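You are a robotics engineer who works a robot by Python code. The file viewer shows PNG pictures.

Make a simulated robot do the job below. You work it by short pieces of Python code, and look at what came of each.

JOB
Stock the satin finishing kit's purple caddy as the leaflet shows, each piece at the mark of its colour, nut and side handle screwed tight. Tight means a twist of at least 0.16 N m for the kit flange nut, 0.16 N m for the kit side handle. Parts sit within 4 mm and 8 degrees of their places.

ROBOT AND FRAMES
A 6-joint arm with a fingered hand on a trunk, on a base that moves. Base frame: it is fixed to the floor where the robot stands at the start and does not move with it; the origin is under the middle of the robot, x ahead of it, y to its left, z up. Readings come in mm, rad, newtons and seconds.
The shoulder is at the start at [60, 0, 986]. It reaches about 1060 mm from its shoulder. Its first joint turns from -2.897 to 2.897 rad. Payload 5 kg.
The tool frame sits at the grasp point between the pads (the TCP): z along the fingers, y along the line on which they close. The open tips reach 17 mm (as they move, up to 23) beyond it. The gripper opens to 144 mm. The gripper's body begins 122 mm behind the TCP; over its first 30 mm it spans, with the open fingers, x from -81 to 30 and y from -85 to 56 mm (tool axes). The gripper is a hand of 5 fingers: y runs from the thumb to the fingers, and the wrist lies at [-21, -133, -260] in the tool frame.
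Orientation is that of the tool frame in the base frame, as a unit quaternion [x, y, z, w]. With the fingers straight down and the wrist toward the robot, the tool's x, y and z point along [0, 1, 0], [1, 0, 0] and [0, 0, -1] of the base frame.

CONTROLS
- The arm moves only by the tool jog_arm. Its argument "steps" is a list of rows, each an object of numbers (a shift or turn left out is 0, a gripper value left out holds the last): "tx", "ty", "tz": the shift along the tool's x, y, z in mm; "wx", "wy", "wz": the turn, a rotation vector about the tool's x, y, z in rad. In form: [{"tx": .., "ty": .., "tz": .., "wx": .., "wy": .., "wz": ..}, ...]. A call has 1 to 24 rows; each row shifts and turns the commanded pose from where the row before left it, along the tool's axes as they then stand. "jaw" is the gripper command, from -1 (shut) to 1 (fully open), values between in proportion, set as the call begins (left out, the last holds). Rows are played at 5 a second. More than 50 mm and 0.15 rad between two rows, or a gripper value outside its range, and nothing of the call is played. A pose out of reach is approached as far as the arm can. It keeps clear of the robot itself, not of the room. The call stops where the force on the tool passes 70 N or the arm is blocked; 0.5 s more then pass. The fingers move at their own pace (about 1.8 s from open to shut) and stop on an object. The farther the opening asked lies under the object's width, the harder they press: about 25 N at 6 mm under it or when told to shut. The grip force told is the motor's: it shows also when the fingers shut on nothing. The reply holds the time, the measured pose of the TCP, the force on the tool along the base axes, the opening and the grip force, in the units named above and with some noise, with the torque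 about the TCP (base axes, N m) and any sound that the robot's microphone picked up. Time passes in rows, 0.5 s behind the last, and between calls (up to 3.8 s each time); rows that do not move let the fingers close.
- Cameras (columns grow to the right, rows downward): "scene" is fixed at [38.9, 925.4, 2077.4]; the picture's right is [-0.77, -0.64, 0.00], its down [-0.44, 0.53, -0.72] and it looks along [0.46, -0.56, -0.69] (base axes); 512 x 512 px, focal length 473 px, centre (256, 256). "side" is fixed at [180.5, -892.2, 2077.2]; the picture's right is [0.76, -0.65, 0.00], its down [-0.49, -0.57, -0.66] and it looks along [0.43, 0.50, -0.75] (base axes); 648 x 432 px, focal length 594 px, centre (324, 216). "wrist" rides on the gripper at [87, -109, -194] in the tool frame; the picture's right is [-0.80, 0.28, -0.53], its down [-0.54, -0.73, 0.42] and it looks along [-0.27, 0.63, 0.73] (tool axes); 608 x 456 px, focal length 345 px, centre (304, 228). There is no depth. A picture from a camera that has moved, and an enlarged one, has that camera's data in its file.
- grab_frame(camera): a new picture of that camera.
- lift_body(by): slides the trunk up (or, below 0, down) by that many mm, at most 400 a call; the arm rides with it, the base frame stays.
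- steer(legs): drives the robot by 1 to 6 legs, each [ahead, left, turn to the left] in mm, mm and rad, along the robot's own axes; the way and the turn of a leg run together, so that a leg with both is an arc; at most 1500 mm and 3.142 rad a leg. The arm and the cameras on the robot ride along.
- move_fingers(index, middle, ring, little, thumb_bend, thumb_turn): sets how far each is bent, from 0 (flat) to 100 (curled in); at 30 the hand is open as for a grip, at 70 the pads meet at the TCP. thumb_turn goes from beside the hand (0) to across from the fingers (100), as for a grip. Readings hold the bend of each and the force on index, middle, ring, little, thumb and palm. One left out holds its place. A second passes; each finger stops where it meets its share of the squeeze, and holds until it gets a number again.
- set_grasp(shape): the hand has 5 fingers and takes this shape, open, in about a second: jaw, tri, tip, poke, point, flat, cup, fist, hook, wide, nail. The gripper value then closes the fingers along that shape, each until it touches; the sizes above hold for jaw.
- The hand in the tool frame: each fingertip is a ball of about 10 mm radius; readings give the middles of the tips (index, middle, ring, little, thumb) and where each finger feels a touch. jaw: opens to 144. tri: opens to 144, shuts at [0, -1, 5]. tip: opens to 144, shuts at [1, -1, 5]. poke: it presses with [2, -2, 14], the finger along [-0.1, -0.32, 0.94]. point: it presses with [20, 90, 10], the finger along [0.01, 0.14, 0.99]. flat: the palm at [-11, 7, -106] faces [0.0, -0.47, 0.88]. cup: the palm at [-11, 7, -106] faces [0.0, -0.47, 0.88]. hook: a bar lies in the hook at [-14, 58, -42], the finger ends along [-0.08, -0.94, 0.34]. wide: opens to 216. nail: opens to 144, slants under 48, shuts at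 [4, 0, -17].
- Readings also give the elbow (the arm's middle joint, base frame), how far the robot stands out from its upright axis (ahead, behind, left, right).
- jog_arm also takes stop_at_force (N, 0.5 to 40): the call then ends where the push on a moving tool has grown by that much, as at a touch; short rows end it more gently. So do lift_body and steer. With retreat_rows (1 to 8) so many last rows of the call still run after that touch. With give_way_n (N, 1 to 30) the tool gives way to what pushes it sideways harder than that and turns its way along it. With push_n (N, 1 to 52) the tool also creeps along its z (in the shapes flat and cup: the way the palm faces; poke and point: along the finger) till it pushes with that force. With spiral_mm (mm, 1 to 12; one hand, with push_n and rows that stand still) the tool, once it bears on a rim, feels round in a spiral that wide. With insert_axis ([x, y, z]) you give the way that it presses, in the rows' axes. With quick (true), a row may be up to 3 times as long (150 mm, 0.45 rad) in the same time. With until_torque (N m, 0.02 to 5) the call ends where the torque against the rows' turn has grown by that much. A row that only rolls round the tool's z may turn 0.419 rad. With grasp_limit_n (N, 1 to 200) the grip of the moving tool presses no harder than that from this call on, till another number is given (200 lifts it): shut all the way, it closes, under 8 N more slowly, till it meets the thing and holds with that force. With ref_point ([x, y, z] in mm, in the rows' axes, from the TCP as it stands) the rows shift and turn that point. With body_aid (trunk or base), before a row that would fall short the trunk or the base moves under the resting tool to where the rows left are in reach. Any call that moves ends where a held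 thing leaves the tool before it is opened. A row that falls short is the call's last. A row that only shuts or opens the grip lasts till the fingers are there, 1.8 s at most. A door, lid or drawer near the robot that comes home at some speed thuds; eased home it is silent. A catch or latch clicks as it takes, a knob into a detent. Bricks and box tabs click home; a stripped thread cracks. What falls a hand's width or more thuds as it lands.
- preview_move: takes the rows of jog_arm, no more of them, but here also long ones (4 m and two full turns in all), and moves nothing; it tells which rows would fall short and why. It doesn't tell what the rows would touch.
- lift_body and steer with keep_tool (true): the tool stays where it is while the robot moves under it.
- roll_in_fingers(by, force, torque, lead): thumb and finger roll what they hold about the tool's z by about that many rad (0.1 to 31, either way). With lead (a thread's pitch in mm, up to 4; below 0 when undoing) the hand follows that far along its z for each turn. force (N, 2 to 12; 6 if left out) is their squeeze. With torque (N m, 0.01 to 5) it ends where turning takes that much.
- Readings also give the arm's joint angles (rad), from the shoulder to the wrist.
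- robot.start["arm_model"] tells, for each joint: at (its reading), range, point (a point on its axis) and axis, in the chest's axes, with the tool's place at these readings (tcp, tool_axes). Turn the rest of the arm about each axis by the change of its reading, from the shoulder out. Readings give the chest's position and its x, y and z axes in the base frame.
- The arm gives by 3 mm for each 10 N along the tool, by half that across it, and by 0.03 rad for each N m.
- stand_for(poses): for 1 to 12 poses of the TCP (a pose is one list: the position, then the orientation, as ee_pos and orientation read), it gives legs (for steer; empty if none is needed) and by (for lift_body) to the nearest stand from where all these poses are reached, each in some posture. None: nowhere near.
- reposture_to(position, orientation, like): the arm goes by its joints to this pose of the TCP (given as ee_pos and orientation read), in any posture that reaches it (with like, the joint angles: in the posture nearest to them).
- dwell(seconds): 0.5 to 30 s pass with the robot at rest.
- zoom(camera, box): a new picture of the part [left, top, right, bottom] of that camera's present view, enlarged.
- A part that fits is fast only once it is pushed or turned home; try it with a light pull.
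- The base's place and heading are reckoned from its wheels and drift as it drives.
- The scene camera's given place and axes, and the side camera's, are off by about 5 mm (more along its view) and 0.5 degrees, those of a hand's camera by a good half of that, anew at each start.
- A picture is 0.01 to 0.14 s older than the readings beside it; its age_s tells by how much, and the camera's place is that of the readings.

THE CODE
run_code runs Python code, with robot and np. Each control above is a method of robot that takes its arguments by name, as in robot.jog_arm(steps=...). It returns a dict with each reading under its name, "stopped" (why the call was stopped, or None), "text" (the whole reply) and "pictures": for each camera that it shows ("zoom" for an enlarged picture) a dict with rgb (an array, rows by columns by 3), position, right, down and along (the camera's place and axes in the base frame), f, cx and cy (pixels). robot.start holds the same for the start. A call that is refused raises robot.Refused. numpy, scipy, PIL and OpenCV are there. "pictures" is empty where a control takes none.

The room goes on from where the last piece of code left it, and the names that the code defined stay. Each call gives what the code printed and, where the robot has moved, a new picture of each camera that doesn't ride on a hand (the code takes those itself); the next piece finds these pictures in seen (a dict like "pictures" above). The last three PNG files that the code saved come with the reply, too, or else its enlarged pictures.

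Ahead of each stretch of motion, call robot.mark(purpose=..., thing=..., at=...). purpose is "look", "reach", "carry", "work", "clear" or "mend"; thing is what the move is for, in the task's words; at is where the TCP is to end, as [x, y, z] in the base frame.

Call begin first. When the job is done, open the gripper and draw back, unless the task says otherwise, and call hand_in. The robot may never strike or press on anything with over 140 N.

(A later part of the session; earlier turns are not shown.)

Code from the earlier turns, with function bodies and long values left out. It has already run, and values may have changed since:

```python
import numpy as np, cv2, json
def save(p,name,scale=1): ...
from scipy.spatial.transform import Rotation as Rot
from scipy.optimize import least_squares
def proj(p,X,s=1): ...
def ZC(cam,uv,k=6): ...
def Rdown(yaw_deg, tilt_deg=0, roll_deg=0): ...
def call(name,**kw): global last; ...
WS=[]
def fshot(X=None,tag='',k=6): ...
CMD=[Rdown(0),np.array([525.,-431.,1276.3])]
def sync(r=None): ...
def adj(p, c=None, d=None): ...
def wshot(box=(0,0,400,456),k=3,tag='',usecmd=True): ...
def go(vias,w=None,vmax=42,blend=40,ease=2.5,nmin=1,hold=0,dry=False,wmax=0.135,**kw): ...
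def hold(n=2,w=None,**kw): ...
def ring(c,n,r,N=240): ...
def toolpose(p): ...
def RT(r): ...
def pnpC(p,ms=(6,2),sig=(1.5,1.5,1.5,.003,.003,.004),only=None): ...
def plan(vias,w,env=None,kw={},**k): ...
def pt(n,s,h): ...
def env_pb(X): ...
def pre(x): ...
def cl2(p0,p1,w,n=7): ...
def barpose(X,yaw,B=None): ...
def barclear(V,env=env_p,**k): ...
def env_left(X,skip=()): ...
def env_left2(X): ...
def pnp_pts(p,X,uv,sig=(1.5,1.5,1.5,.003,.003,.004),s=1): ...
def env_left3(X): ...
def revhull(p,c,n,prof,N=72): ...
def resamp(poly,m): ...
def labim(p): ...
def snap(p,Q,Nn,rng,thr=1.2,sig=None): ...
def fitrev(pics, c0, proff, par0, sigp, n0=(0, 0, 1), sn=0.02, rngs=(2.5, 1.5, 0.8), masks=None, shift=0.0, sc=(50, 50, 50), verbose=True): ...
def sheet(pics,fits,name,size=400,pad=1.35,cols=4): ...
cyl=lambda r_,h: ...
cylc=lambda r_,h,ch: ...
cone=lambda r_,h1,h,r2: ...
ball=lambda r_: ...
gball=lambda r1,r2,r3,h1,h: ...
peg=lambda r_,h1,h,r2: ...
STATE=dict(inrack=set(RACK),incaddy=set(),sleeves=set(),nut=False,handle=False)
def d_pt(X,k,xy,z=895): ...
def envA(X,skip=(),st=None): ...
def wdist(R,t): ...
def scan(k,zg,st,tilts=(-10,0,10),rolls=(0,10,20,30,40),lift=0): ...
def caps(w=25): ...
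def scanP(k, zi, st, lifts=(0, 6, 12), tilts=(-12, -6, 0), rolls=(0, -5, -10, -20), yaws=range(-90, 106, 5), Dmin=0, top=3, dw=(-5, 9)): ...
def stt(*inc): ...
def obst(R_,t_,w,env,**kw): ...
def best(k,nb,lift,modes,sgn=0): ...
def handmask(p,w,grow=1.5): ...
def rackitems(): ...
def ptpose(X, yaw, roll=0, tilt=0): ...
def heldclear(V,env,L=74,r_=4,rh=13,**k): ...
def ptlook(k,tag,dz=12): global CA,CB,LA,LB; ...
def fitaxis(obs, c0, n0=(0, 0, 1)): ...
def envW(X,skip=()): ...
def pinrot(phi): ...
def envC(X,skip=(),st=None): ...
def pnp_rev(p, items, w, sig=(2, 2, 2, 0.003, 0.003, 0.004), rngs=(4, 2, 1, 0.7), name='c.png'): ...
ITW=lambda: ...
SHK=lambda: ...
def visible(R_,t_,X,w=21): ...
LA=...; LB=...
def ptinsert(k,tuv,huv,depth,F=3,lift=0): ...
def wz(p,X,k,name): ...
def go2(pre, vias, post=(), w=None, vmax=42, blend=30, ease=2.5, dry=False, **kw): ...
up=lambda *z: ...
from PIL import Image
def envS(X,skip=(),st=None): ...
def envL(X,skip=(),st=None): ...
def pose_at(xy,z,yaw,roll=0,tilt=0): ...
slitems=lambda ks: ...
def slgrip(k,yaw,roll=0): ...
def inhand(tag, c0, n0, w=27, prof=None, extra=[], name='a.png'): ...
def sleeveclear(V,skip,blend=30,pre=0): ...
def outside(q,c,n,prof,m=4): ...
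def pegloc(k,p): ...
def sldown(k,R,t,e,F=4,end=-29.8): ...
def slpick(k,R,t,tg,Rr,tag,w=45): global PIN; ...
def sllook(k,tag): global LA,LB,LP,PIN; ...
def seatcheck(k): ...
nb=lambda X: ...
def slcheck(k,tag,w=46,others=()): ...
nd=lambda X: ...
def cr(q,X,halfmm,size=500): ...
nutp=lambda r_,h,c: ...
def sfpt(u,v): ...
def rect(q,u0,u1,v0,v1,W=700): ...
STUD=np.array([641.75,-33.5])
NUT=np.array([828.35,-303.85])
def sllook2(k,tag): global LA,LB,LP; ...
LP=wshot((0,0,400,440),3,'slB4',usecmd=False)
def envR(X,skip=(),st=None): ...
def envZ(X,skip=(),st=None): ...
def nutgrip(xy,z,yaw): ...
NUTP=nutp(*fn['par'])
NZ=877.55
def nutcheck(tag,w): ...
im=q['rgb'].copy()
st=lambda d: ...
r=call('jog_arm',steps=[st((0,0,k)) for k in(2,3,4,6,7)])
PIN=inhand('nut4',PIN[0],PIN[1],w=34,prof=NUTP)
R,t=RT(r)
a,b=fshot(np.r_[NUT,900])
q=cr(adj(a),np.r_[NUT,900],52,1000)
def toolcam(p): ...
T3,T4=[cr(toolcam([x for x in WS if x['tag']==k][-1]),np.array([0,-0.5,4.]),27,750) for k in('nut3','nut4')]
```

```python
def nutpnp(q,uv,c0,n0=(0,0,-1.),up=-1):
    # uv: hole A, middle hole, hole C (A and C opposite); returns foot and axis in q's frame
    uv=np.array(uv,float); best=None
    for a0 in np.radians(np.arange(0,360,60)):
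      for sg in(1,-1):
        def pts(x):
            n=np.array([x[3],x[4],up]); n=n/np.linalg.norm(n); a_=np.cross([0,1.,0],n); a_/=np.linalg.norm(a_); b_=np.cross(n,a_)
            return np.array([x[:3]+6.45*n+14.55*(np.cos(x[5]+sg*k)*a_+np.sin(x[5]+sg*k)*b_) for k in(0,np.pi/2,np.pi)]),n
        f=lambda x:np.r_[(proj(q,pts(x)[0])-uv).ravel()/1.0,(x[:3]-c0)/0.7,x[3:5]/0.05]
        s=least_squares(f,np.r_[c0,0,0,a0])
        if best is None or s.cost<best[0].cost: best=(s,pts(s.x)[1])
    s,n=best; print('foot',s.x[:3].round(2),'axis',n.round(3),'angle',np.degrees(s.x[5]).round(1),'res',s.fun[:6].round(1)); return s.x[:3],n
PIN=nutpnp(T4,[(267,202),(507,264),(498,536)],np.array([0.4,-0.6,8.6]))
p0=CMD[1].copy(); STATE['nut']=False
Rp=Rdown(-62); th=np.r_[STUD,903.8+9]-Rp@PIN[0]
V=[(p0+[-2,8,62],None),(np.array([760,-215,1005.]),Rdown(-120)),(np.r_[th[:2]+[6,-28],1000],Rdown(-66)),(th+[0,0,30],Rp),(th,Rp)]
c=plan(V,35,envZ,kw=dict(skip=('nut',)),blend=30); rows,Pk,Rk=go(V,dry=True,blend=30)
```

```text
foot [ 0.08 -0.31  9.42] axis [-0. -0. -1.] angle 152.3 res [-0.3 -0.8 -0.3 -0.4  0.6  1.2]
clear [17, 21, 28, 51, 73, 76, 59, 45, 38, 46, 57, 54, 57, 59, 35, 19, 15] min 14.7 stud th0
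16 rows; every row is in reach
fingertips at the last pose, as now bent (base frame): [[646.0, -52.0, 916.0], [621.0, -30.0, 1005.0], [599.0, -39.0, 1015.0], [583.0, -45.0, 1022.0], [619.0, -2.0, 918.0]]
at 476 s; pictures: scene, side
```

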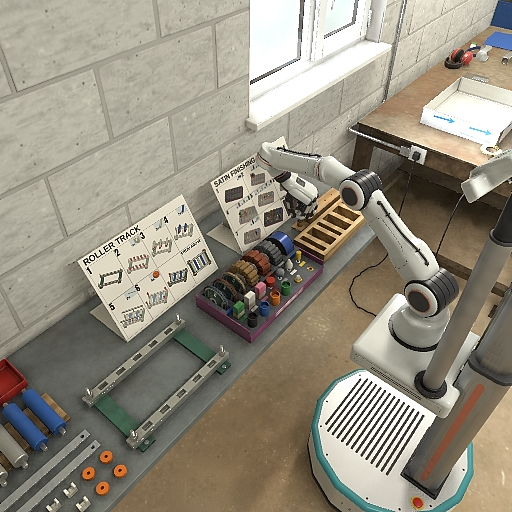

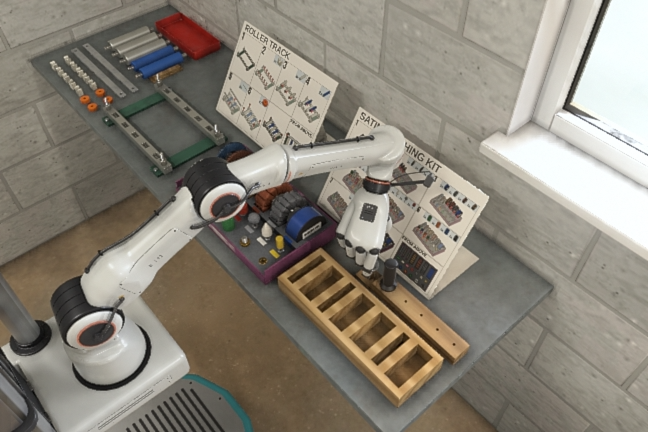

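```python
PIN=(np.array([0.3,-0.55,8.9]),np.array([0,0,-1.]))
th=np.r_[STUD,903.8+10]-Rp@PIN[0]; V[-2:]=[(th+[0,0,30],Rp),(th,Rp)]
r=go(V,blend=30,vmax=38)
def nutlook(tag,z=905):
    global LP,LA,LB,TW,WN,NA,NB
    LP=wshot((0,0,400,440),3,tag,usecmd=False); pnpC(LP); R,t=toolpose(LP); print('true-cmd',t-CMD[1],np.degrees(Rot.from_matrix(R@CMD[0].T).as_rotvec()))
    pw=ZC('wrist',(290,310),6)
    for k_ in('position','right','down','along','tool','d','cam'): pw[k_]=LP[k_]
    X=np.r_[STUD,z]; a,b=fshot(X); LA,LB=adj(a),adj(b); TW=cr(toolcam(pw),np.array([0,-0.5,4.]),27,750); WN=cr(adj(pw),X,33,750); NA,NB=cr(LA,X,45,750),cr(LB,X,45,750)
    Image.fromarray(np.hstack([TW['rgb'],WN['rgb']])).save('a.png'); Image.fromarray(np.hstack([NA['rgb'],NB['rgb']])).save('b.png')
    return R,t
R,t=nutlook('nut5'); print('foot rel stud top',t+R@PIN[0]-np.r_[STUD,903.8],R[:,2])
for nm,q in(('WN',WN),('NA',NA),('NB',NB)): print(nm,'stud top',proj(q,np.r_[STUD,903.8]).round(),'collar',proj(q,np.r_[STUD,888.4]).round())
```

```text
t 480.9 | ee_pos [634.2, -29.1, 922.0] | force [-0.1, 0.1, -0.1] | moment [0.0, 0.04, 0.01] | grip_width 35.3 | finger_force 12.7 | finger forces [10.9, 0.0, 0.0, 0.0, 11.1, 0.0] | yaw -62.1 tilt 0.2
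    touch: [[2.5, 19.3, 5.8], -, -, -, [0.7, -20.3, 4.1]]
    meas-cmd [-0.5  -2.48 -0.7 ] [-0.14  0.08 -0.11]
marks {'sf03': 0.0, 'sf04': 0.1, 'sf05': 0.0, 'sf06': 0.1, 'tag_white2': 0.0, 'ttag5': 0.1, 'rb_reL': 0.2, 'rb_reR': 0.1, 'rb_blL': 0.2, 'rb_blR': 0.2, 'rb_taL': 0.1, 'pr_FL': 0.2, 'pr_BL': 0.2, 'sg00': 0.3, 'sg10': 0.1, 'sg01': 0.0, 'sg11': 0.0, 'sg02': 0.0, 'sg12': 0.1} d [0.68 1.51 0.93] [ 0.1   0.   -0.15]
true-cmd [ 0.16 -0.72  0.04] [-0.09  0.07 -0.15]
foot rel stud top [ 0.15 -0.73 10.04] [-0. -0. -1.]
WN stud top [368. 378.] collar [287. 420.]
NA stud top [374. 382.] collar [365. 470.]
NB stud top [376. 381.] collar [390. 462.]
at 481 s; pictures: scene, side, a.png, b.png
```

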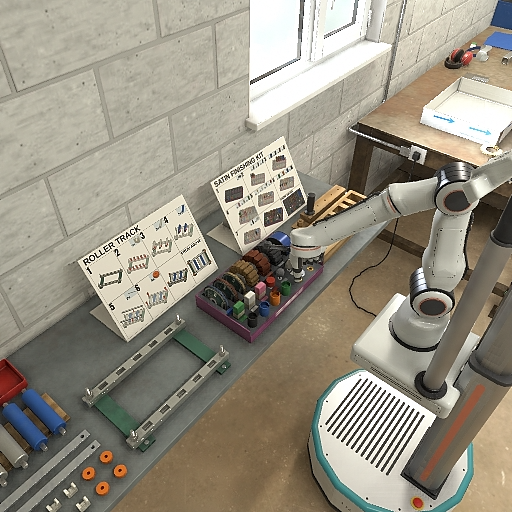

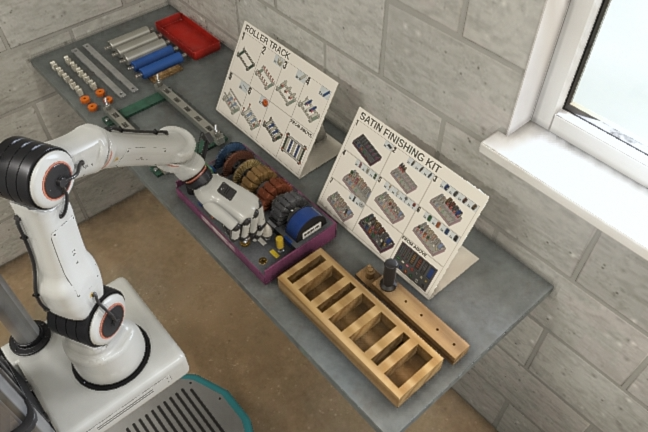

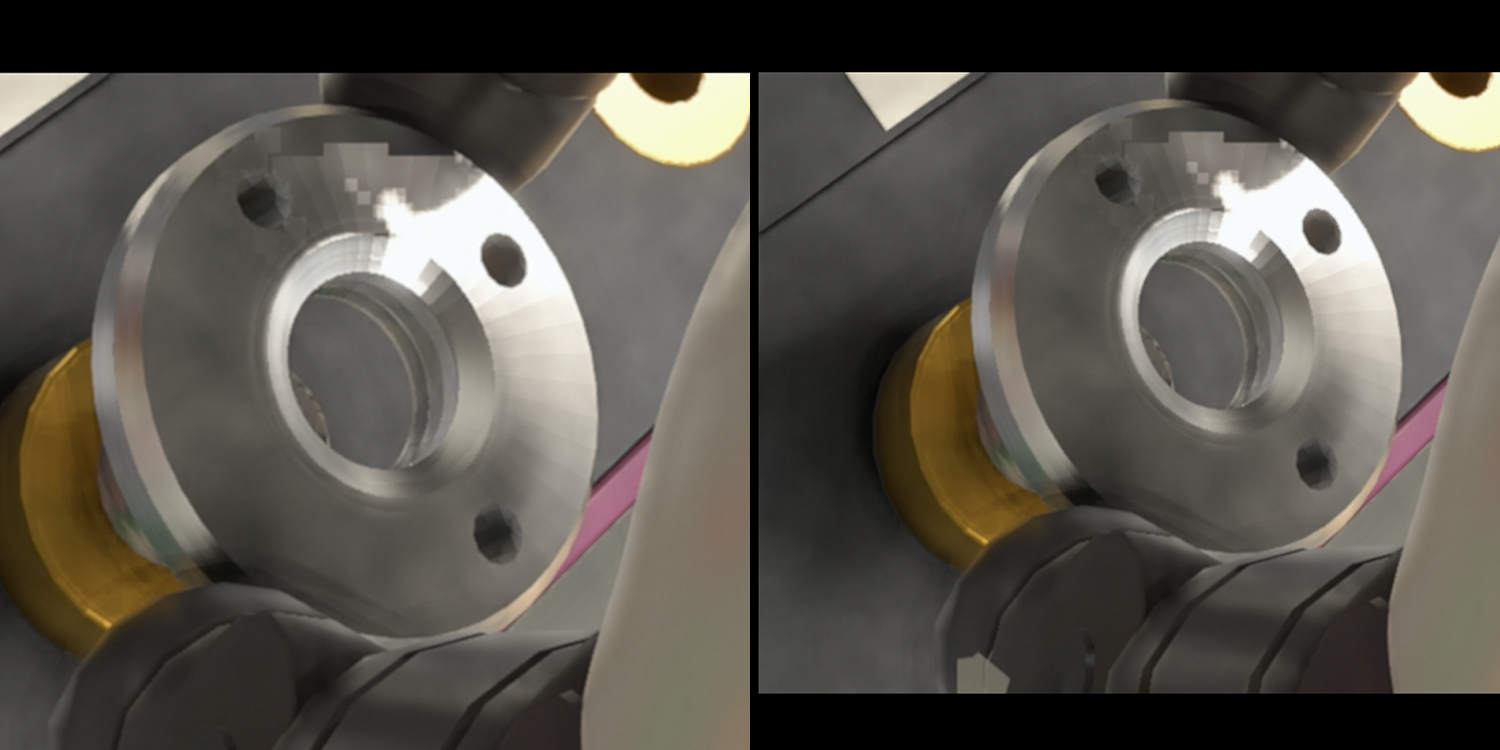

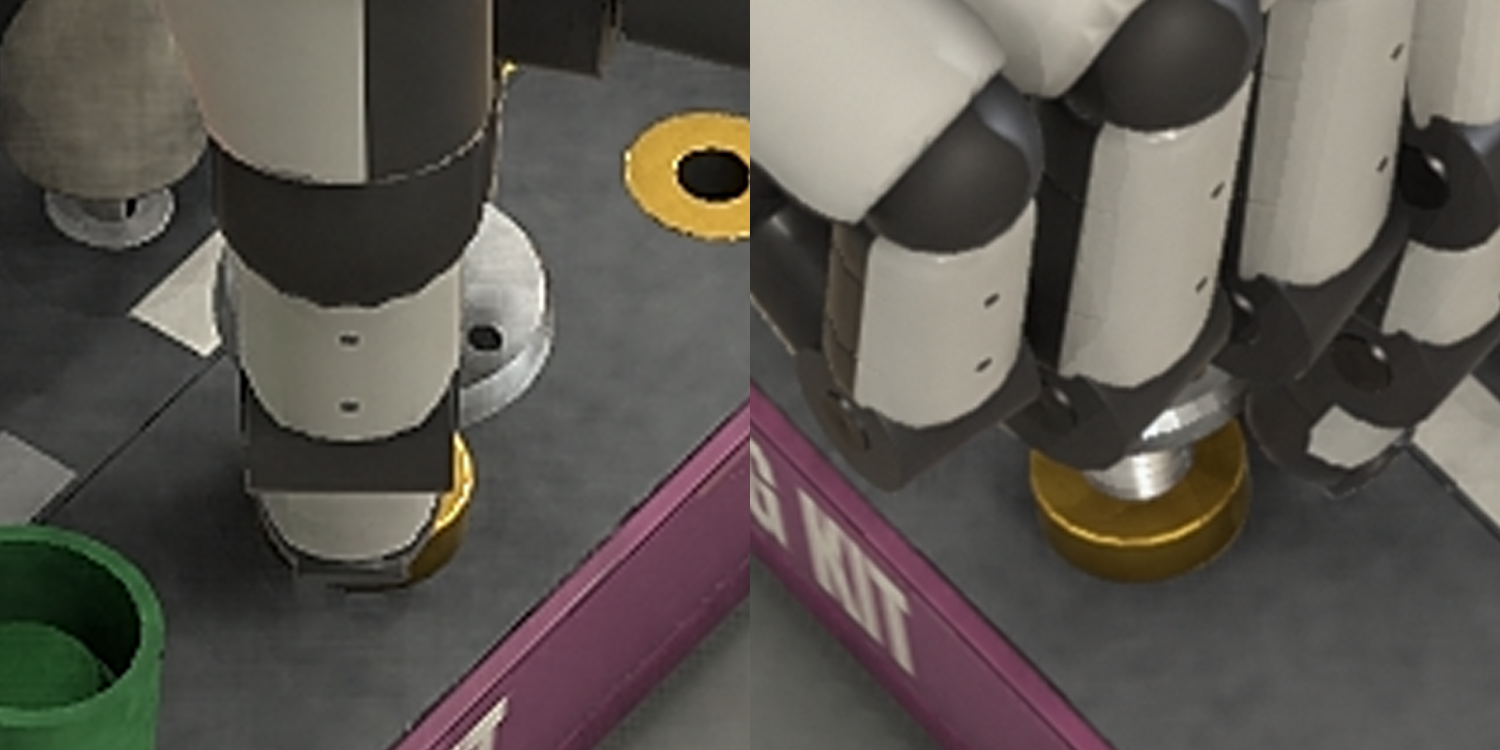

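```python
PIN=nutpnp(TW,[(263,203),(503,260),(496,534)],PIN[0])
def overlay(q,rings,name=None):
    im=q['rgb'].copy()
    for c,n,r_,col in rings: cv2.polylines(im,[((proj(q,ring(np.array(c,float),np.array(n,float),r_,60))-0.5)*8).round().astype(np.int32)],True,col,1,cv2.LINE_AA,3)
    if name: save(im,name)
    return im
Z=(0,0,1.); C1,C2=(0,255,255),(255,0,255)
def studrings(): return [((*STUD,881),Z,13,C1),((*STUD,888.4),Z,13,C1),((*STUD,888.4),Z,6.9,C1),((*STUD,903.8),Z,5.6,C1),((*STUD,902.3),Z,6.9,C1)]
c=t+R@PIN[0]; n=R@PIN[1]; nr=[(c,n,19.9,C2),(c+6.45*n,n,18.43,C2),(c+6.45*n,n,9.1,C2)]
Image.fromarray(np.hstack([overlay(WN,studrings()+nr),overlay(NA,studrings()[:2]+nr[:2])])).save('a.png')
print(c-np.r_[STUD,903.8],n)
```

```text
foot [ 0.25 -0.17  9.66] axis [-0.01 -0.02 -1.  ] angle 153.5 res [-0.3 -0.7 -0.3 -0.4  0.6  1.1]
[ 0.28 -1.09  9.29] [-0.02  0.01  1.  ]
at 481 s; pictures: a.png
```

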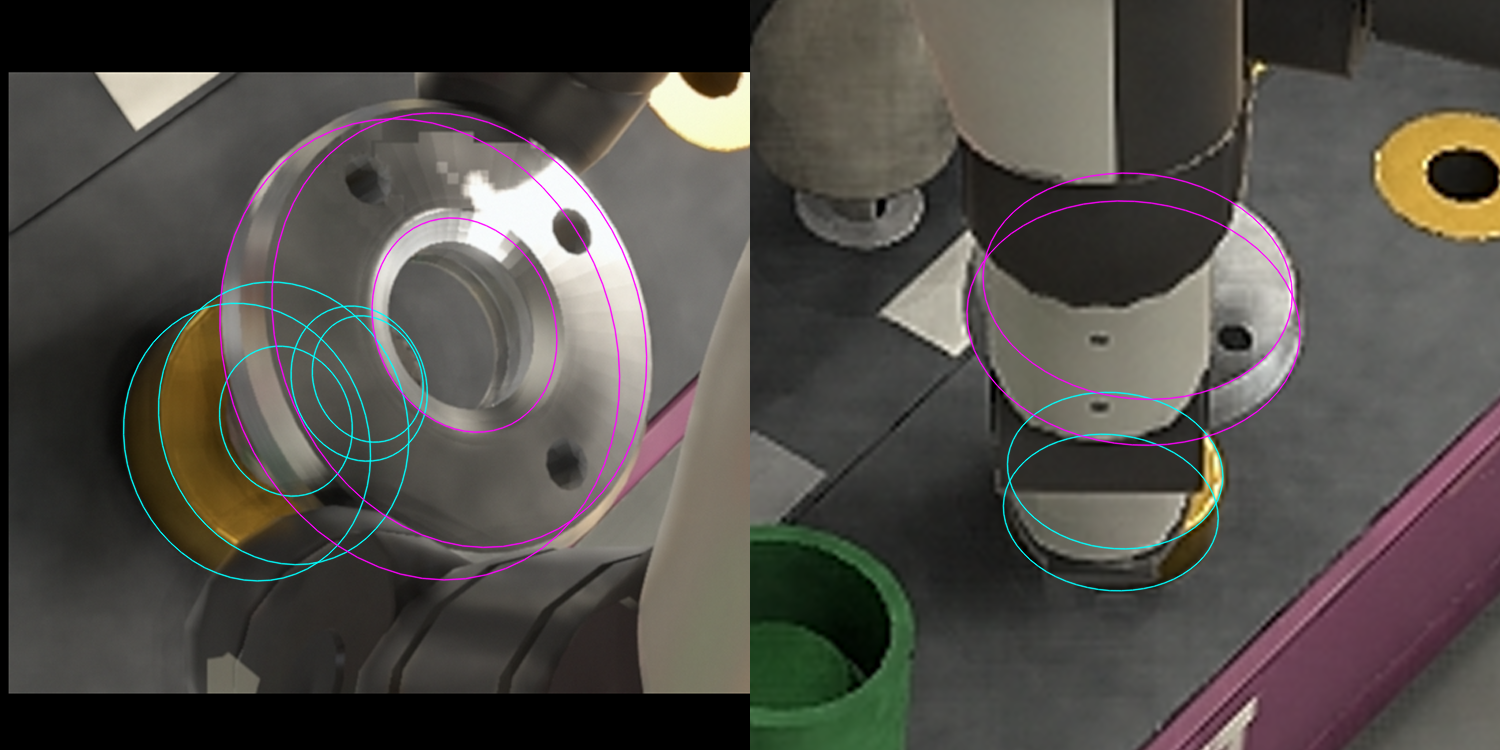

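```python
PIN=(np.array([0.3,-0.35,9.2]),np.array([-0.005,-0.01,-1.]))
e=t+R@PIN[0]-np.r_[STUD,903.8]; print(e); CMD[0],CMD[1]=R,t; c0=t-e
r=go([(c0+[0,0,4],None),(c0+[0,0,-7],None)],vmax=2.2,blend=1.5,ease=1,stop_at_force=2.5); print(r['stopped'])
R,t=nutlook('nut6',z=902); print('foot rel stud top',t+R@PIN[0]-np.r_[STUD,903.8])
```

```text
[ 0.24 -0.91  9.74]
t 483.1 | ee_pos [632.8, -28.0, 907.4] | force [0.2, 0.1, 0.6] | moment [0.02, 0.02, 0.0] | grip_width 35.4 | finger_force 12.3 | finger forces [11.5, 0.0, 0.0, 0.0, 11.1, 0.1] | yaw -62.1 tilt 0.2
    touch: [[2.4, 19.7, 5.6], -, -, -, [-0.7, -21.2, 3.6]]
    meas-cmd [-1.81 -1.57  1.4 ] [-0.05  0.01  0.04]
None
Traceback (most recent call last):
  File "code310", line 6, in nutlook
    LP=wshot((0,0,400,440),3,tag,usecmd=False); pnpC(LP); R,t=toolpose(LP); print('true-cmd',t-CMD[1],np.degrees(Rot.from_matrix(R@CMD[0].T).as_rotvec()))
  File "code26", line 13, in wshot
    p=mosaic('wrist',list(box),k); p['r']={k_:v for k_,v in last.items() if k_!='pictures'}; p['tag']=tag; p['cam']='wrist'; p['stand']=STAND
  File "code9", line 17, in mosaic
    p=ZC(cam,(box[0]+w/2+i*(w-4)-1,box[1]+h/2+j*(h-4)-1),k)
  File "code9", line 7, in ZC
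    p=Z(cam,[l,t,l+w,t+h]); p['cam']=cam; return p
TypeError: 'tuple' object is not callable
at 483 s; pictures: scene, side
```

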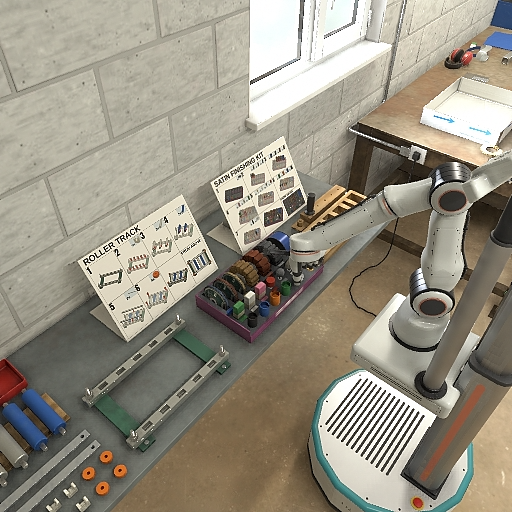

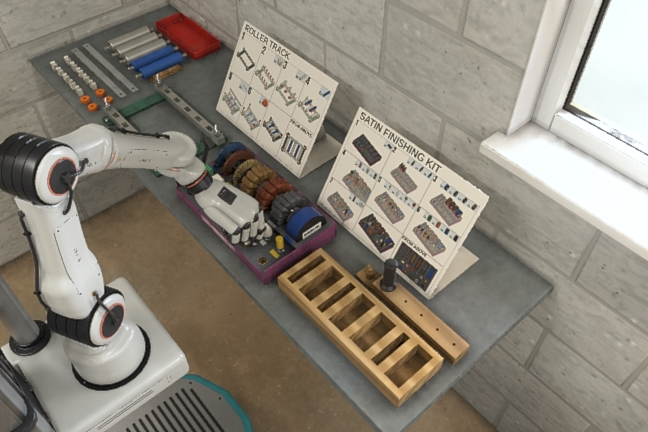

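```python
import linecache,re
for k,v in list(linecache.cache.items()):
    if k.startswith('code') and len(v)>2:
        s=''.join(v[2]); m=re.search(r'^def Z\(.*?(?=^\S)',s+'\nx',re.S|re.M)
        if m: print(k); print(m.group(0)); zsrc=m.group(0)
UP=(0,0,1.); exec(zsrc)
def studrings(): return [((*STUD,881),UP,13,C1),((*STUD,888.4),UP,13,C1),((*STUD,888.4),UP,6.9,C1),((*STUD,903.8),UP,5.6,C1),((*STUD,902.3),UP,6.9,C1)]
R,t=nutlook('nut6',z=902); print('foot rel stud top',t+R@PIN[0]-np.r_[STUD,903.8])
```

```text
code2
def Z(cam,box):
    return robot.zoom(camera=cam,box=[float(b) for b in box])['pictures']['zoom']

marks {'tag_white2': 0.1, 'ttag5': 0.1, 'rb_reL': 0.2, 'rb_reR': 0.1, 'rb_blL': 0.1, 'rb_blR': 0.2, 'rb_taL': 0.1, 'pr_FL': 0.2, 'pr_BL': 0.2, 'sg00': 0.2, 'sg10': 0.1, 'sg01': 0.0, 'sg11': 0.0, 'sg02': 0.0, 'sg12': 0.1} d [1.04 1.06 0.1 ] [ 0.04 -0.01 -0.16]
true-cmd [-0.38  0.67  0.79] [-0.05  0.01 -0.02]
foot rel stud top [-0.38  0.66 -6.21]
at 483 s; pictures: a.png, b.png
```

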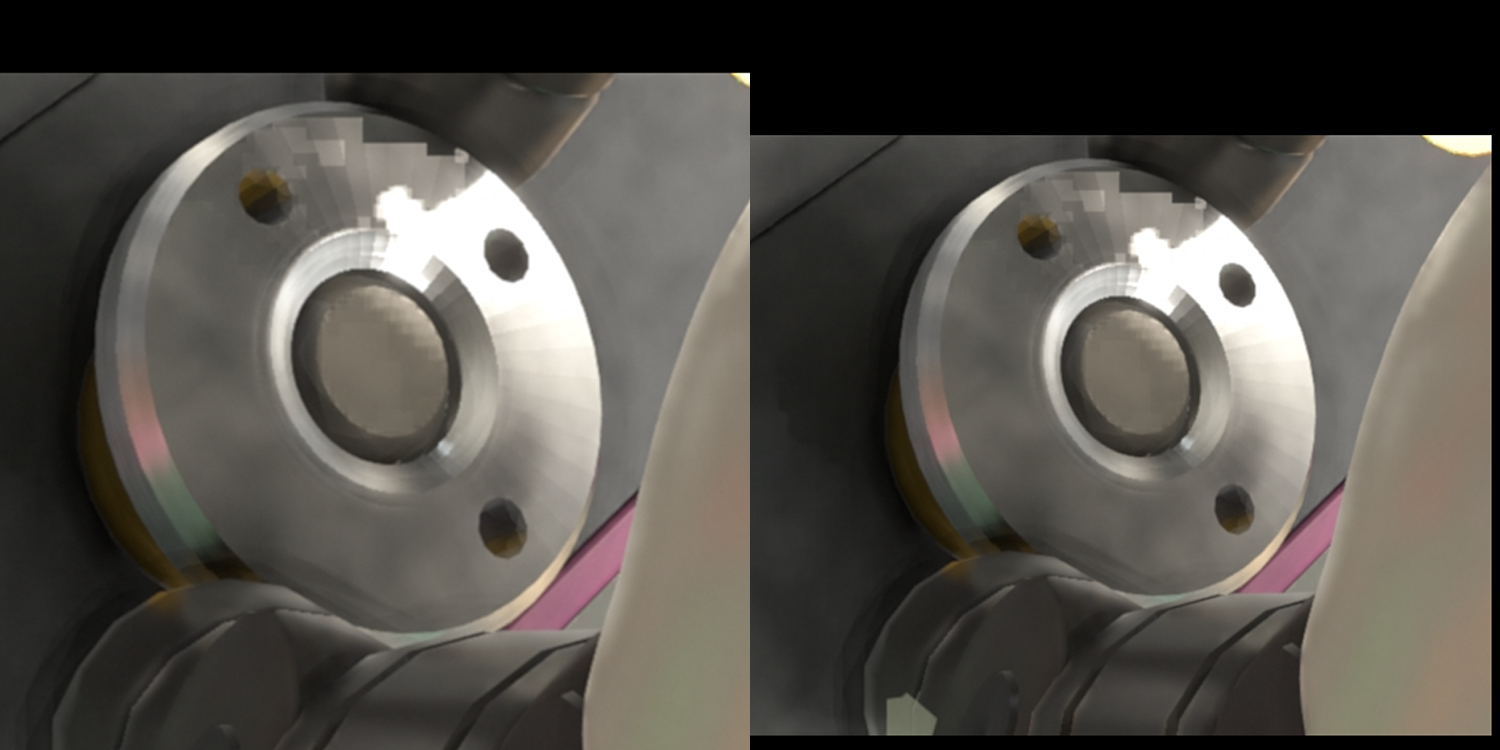

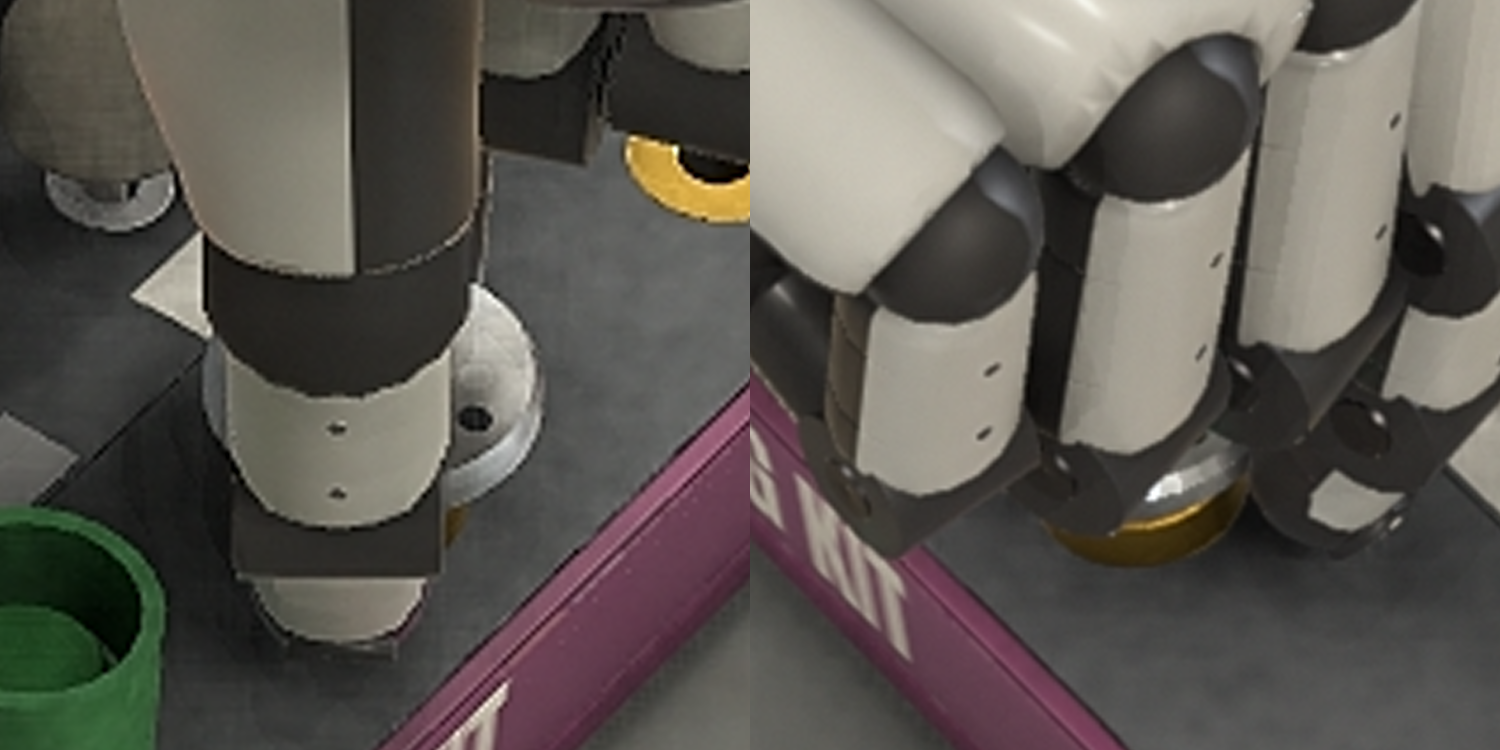

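```python
CMD[0],CMD[1]=R,t
r=go([(t+[0.1,-0.2,-5.5],None)],vmax=1.0,ease=1,stop_at_force=2.5); print(r['stopped'])
R,t=nutlook('nut7',z=900); print('foot rel stud top',t+R@PIN[0]-np.r_[STUD,903.8])
```

```text
t 484.1 | ee_pos [632.5, -28.1, 904.7] | force [1.5, 0.4, -1.3] | moment [-0.01, 0.0, 0.01] | grip_width 35.7 | finger_force 11.7 | finger forces [11.5, 0.0, 0.0, 0.1, 10.8, 0.0] | yaw -62.1 tilt 0.2
    touch: [[1.5, 20.0, 6.5], -, -, -, [-0.6, -19.7, 4.0]] / stopped in row 3: the force on the tool changed by as much as was asked; the commanded pose now lies on the row's line, as far along as the tool got
    cmd [641.31 -33.33 905.05]
stopped in row 3: the force on the tool changed by as much as was asked; the commanded pose now lies on the row's line, as far along as the tool got
marks {'tag_grey': 0.4, 'tag_white2': 0.0, 'ttag5': 0.2, 'rb_reL': 0.2, 'rb_reR': 0.1, 'rb_blL': 0.2, 'rb_blR': 0.2, 'rb_taL': 0.1, 'pr_FL': 0.3, 'pr_BL': 0.1, 'sg00': 0.2, 'sg10': 0.3, 'sg01': 0.0, 'sg11': 0.0, 'sg02': 0.0, 'sg12': 0.1} d [1.04 1.34 0.09] [ 0.02  0.02 -0.09]
true-cmd [-0.3  -0.31 -0.16] [-0.02  0.    0.04]
foot rel stud top [-0.65  0.29 -8.11]
at 484 s; pictures: scene, side, a.png, b.png
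```

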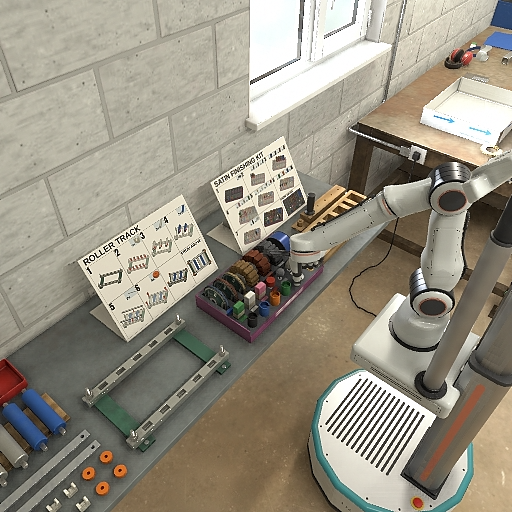

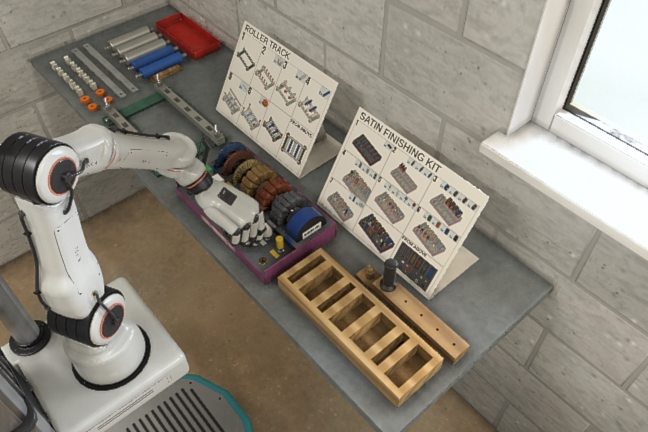

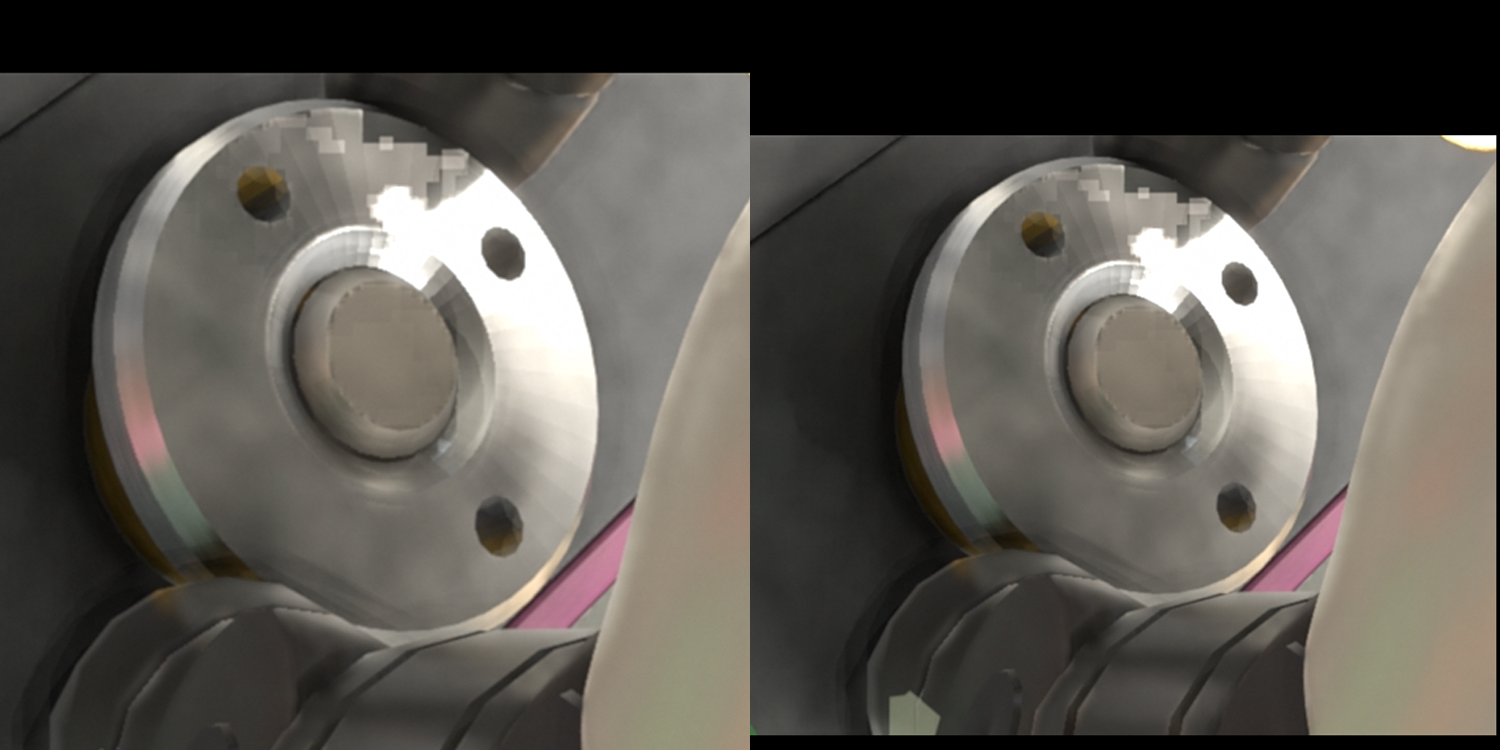

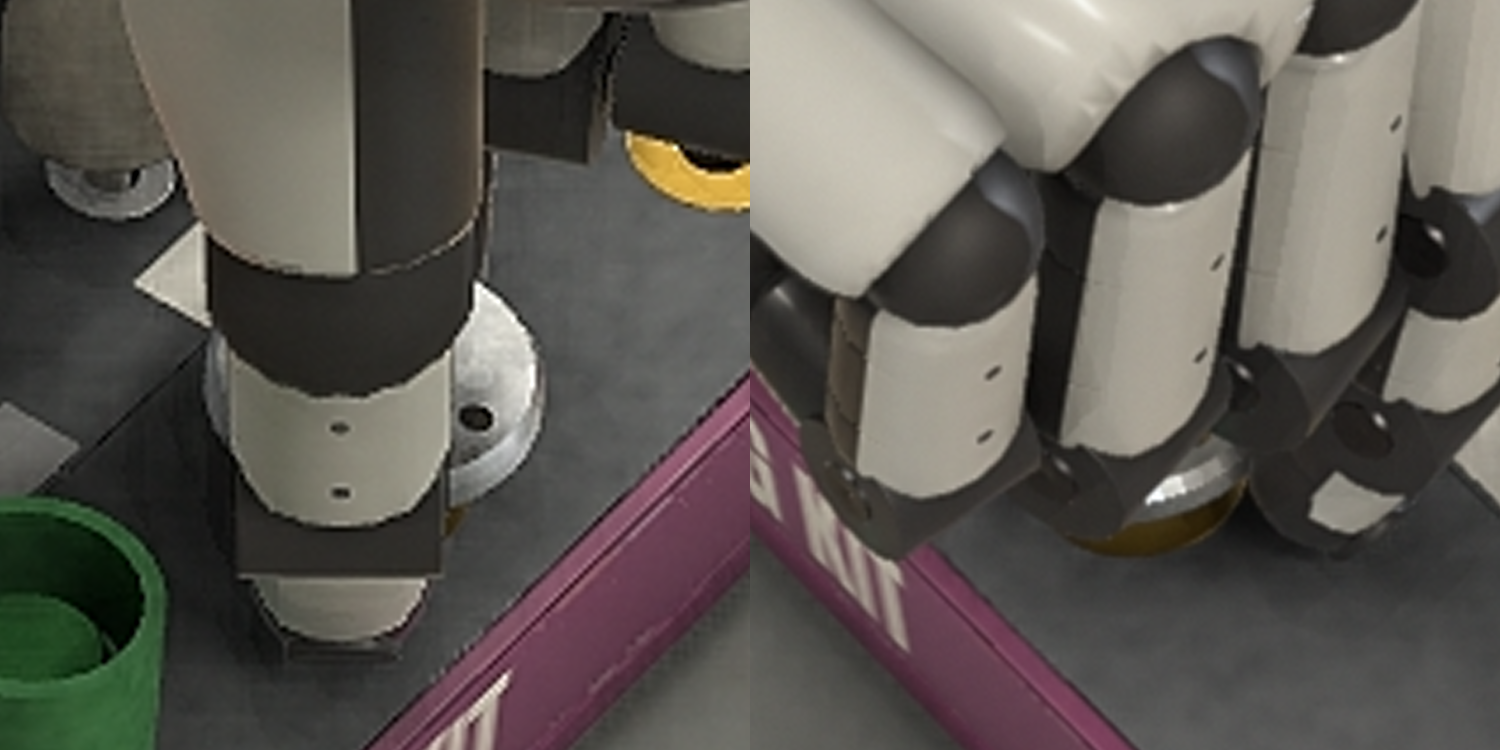

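```python
r=call('dwell',seconds=0.8); print(r['text'])
```

```text
t 484.9 | ee_pos [632.8, -27.9, 904.8] | force [-0.4, -2.4, -2.0] | moment [0.0, -0.01, -0.02] | grip_width 35.3 | finger_force 11.9 | finger forces [12.0, 0.0, 0.0, 0.0, 10.5, 0.0] | yaw -62.1 tilt 0.2
    mean force: [-0.19, -1.45, -1.31] / touch: [[2.9, 20.2, 5.3], -, -, -, [-0.9, -20.2, 4.0]]
t: 484.9
ee_pos: [632.8, -27.9, 904.8]
orientation: [0.97, 0.244, -0.001, 0.001]
force: [-0.4, -2.4, -2.0]
mean force: [-0.19, -1.45, -1.31]
moment: [0.0, -0.01, -0.02]
grip_width: 35.3
finger_force: 11.9
shape: tip
bend: [60.0, 100.0, 100.0, 100.0, 60.0, 100.0]
finger forces: [12.0, 0.0, 0.0, 0.0, 10.5, 0.0]
fingertips: [[0.1, 27.4, 6.8], [-11.2, -3.6, -83.4], [-35.5, -6.0, -93.2], [-52.4, -8.2, -100.1], [-0.1, -28.2, 3.5]]
touch: [[2.9, 20.2, 5.3], -, -, -, [-0.9, -20.2, 4.0]]
joint angles: [-0.492, 0.024, 0.0, 2.304, -1.122, 1.169, 1.775]
elbow: [268.7, -77.9, 1416.3]
trunk travel left (down, up): [-475.0, 115.0]
robot x, y, heading: [163.0, -99.8, 0.008]
stands out: [524.0, 319.0, 319.0, 319.0]
chest position: [165.0, -100.3, 1066.3]
chest axes: [[0.9999, 0.011, -0.0005], [-0.011, 0.9999, -0.0006], [0.0005, 0.0006, 1.0]]
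at 485 s; pictures: scene, side
```

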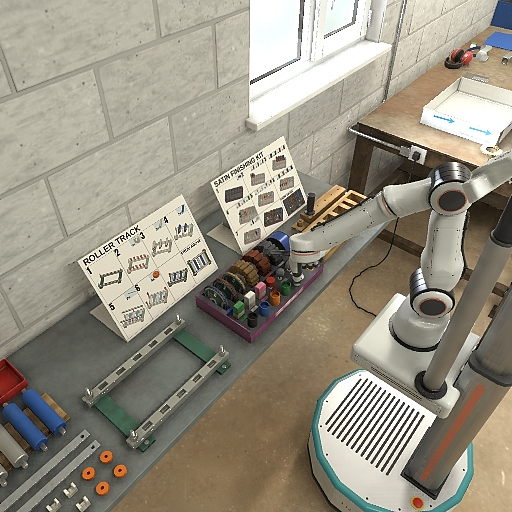

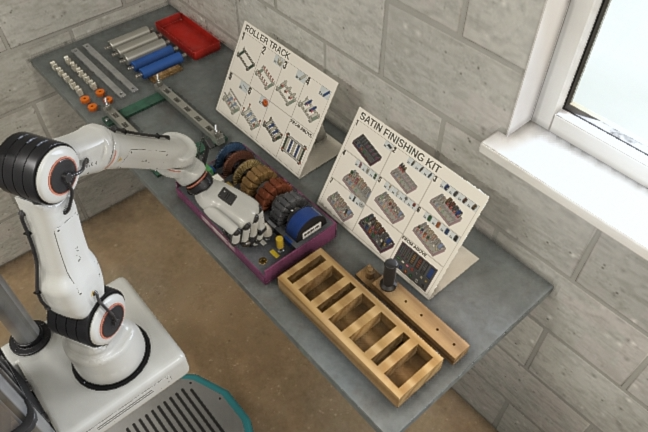

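```python
robot.mark(purpose='work',thing='flange nut',at=[641,-33,900])
r=call('roll_in_fingers',by=1.0,force=6,torque=0.25,lead=2); print(r['text']); sync(r)
R,t=nutlook('nut8',z=900); print(t)
```

```text
t 491.8 | ee_pos [633.5, -26.7, 905.2] | force [-0.1, 0.4, -0.4] | moment [-0.02, -0.02, -0.02] | grip_width 38.4 | finger_force 0.2 | finger forces [0.0, 0.1, 0.0, 0.1, 0.0, 0.0] | yaw -62.1 tilt 0.2
    fingers rolled: 1.03 / strokes: 3
t: 491.8
ee_pos: [633.5, -26.7, 905.2]
orientation: [0.97, 0.244, -0.001, 0.001]
force: [-0.1, 0.4, -0.4]
moment: [-0.02, -0.02, -0.02]
grip_width: 38.4
finger_force: 0.2
shape: tip
bend: [59.0, 95.0, 97.0, 98.0, 63.0, 100.0]
finger forces: [0.0, 0.1, 0.0, 0.1, 0.0, 0.0]
fingertips: [[14.6, 28.8, 6.3], [-11.5, -5.4, -72.7], [-36.0, -9.0, -83.0], [-52.1, -10.2, -91.9], [-12.7, -28.9, 3.9]]
joint angles: [-0.492, 0.024, 0.0, 2.304, -1.121, 1.169, 1.775]
elbow: [268.7, -77.9, 1416.3]
trunk travel left (down, up): [-475.0, 115.0]
robot x, y, heading: [163.0, -99.8, 0.008]
stands out: [526.0, 319.0, 319.0, 319.0]
chest position: [165.0, -100.2, 1066.3]
chest axes: [[0.9999, 0.0111, -0.0005], [-0.0111, 0.9999, -0.0007], [0.0005, 0.0007, 1.0]]
fingers rolled: 1.03
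strokes: 3
marks {'ttag5': 0.1, 'rb_reL': 0.2, 'rb_reR': 0.1, 'rb_blL': 0.2, 'rb_blR': 0.2, 'rb_taL': 0.1, 'pr_FL': 0.2, 'pr_BL': 0.2, 'sg00': 0.3, 'sg10': 0.1, 'sg01': 0.0, 'sg11': 0.0, 'sg02': 0.0, 'sg12': 0.2} d [ 0.48  0.73 -0.12] [ 0.07 -0.01 -0.15]
true-cmd [ 0.84  1.33 -0.29] [ 0.01 -0.   -0.06]
[641.41 -32.87 904.91]
at 492 s; pictures: scene, side, a.png, b.png
```

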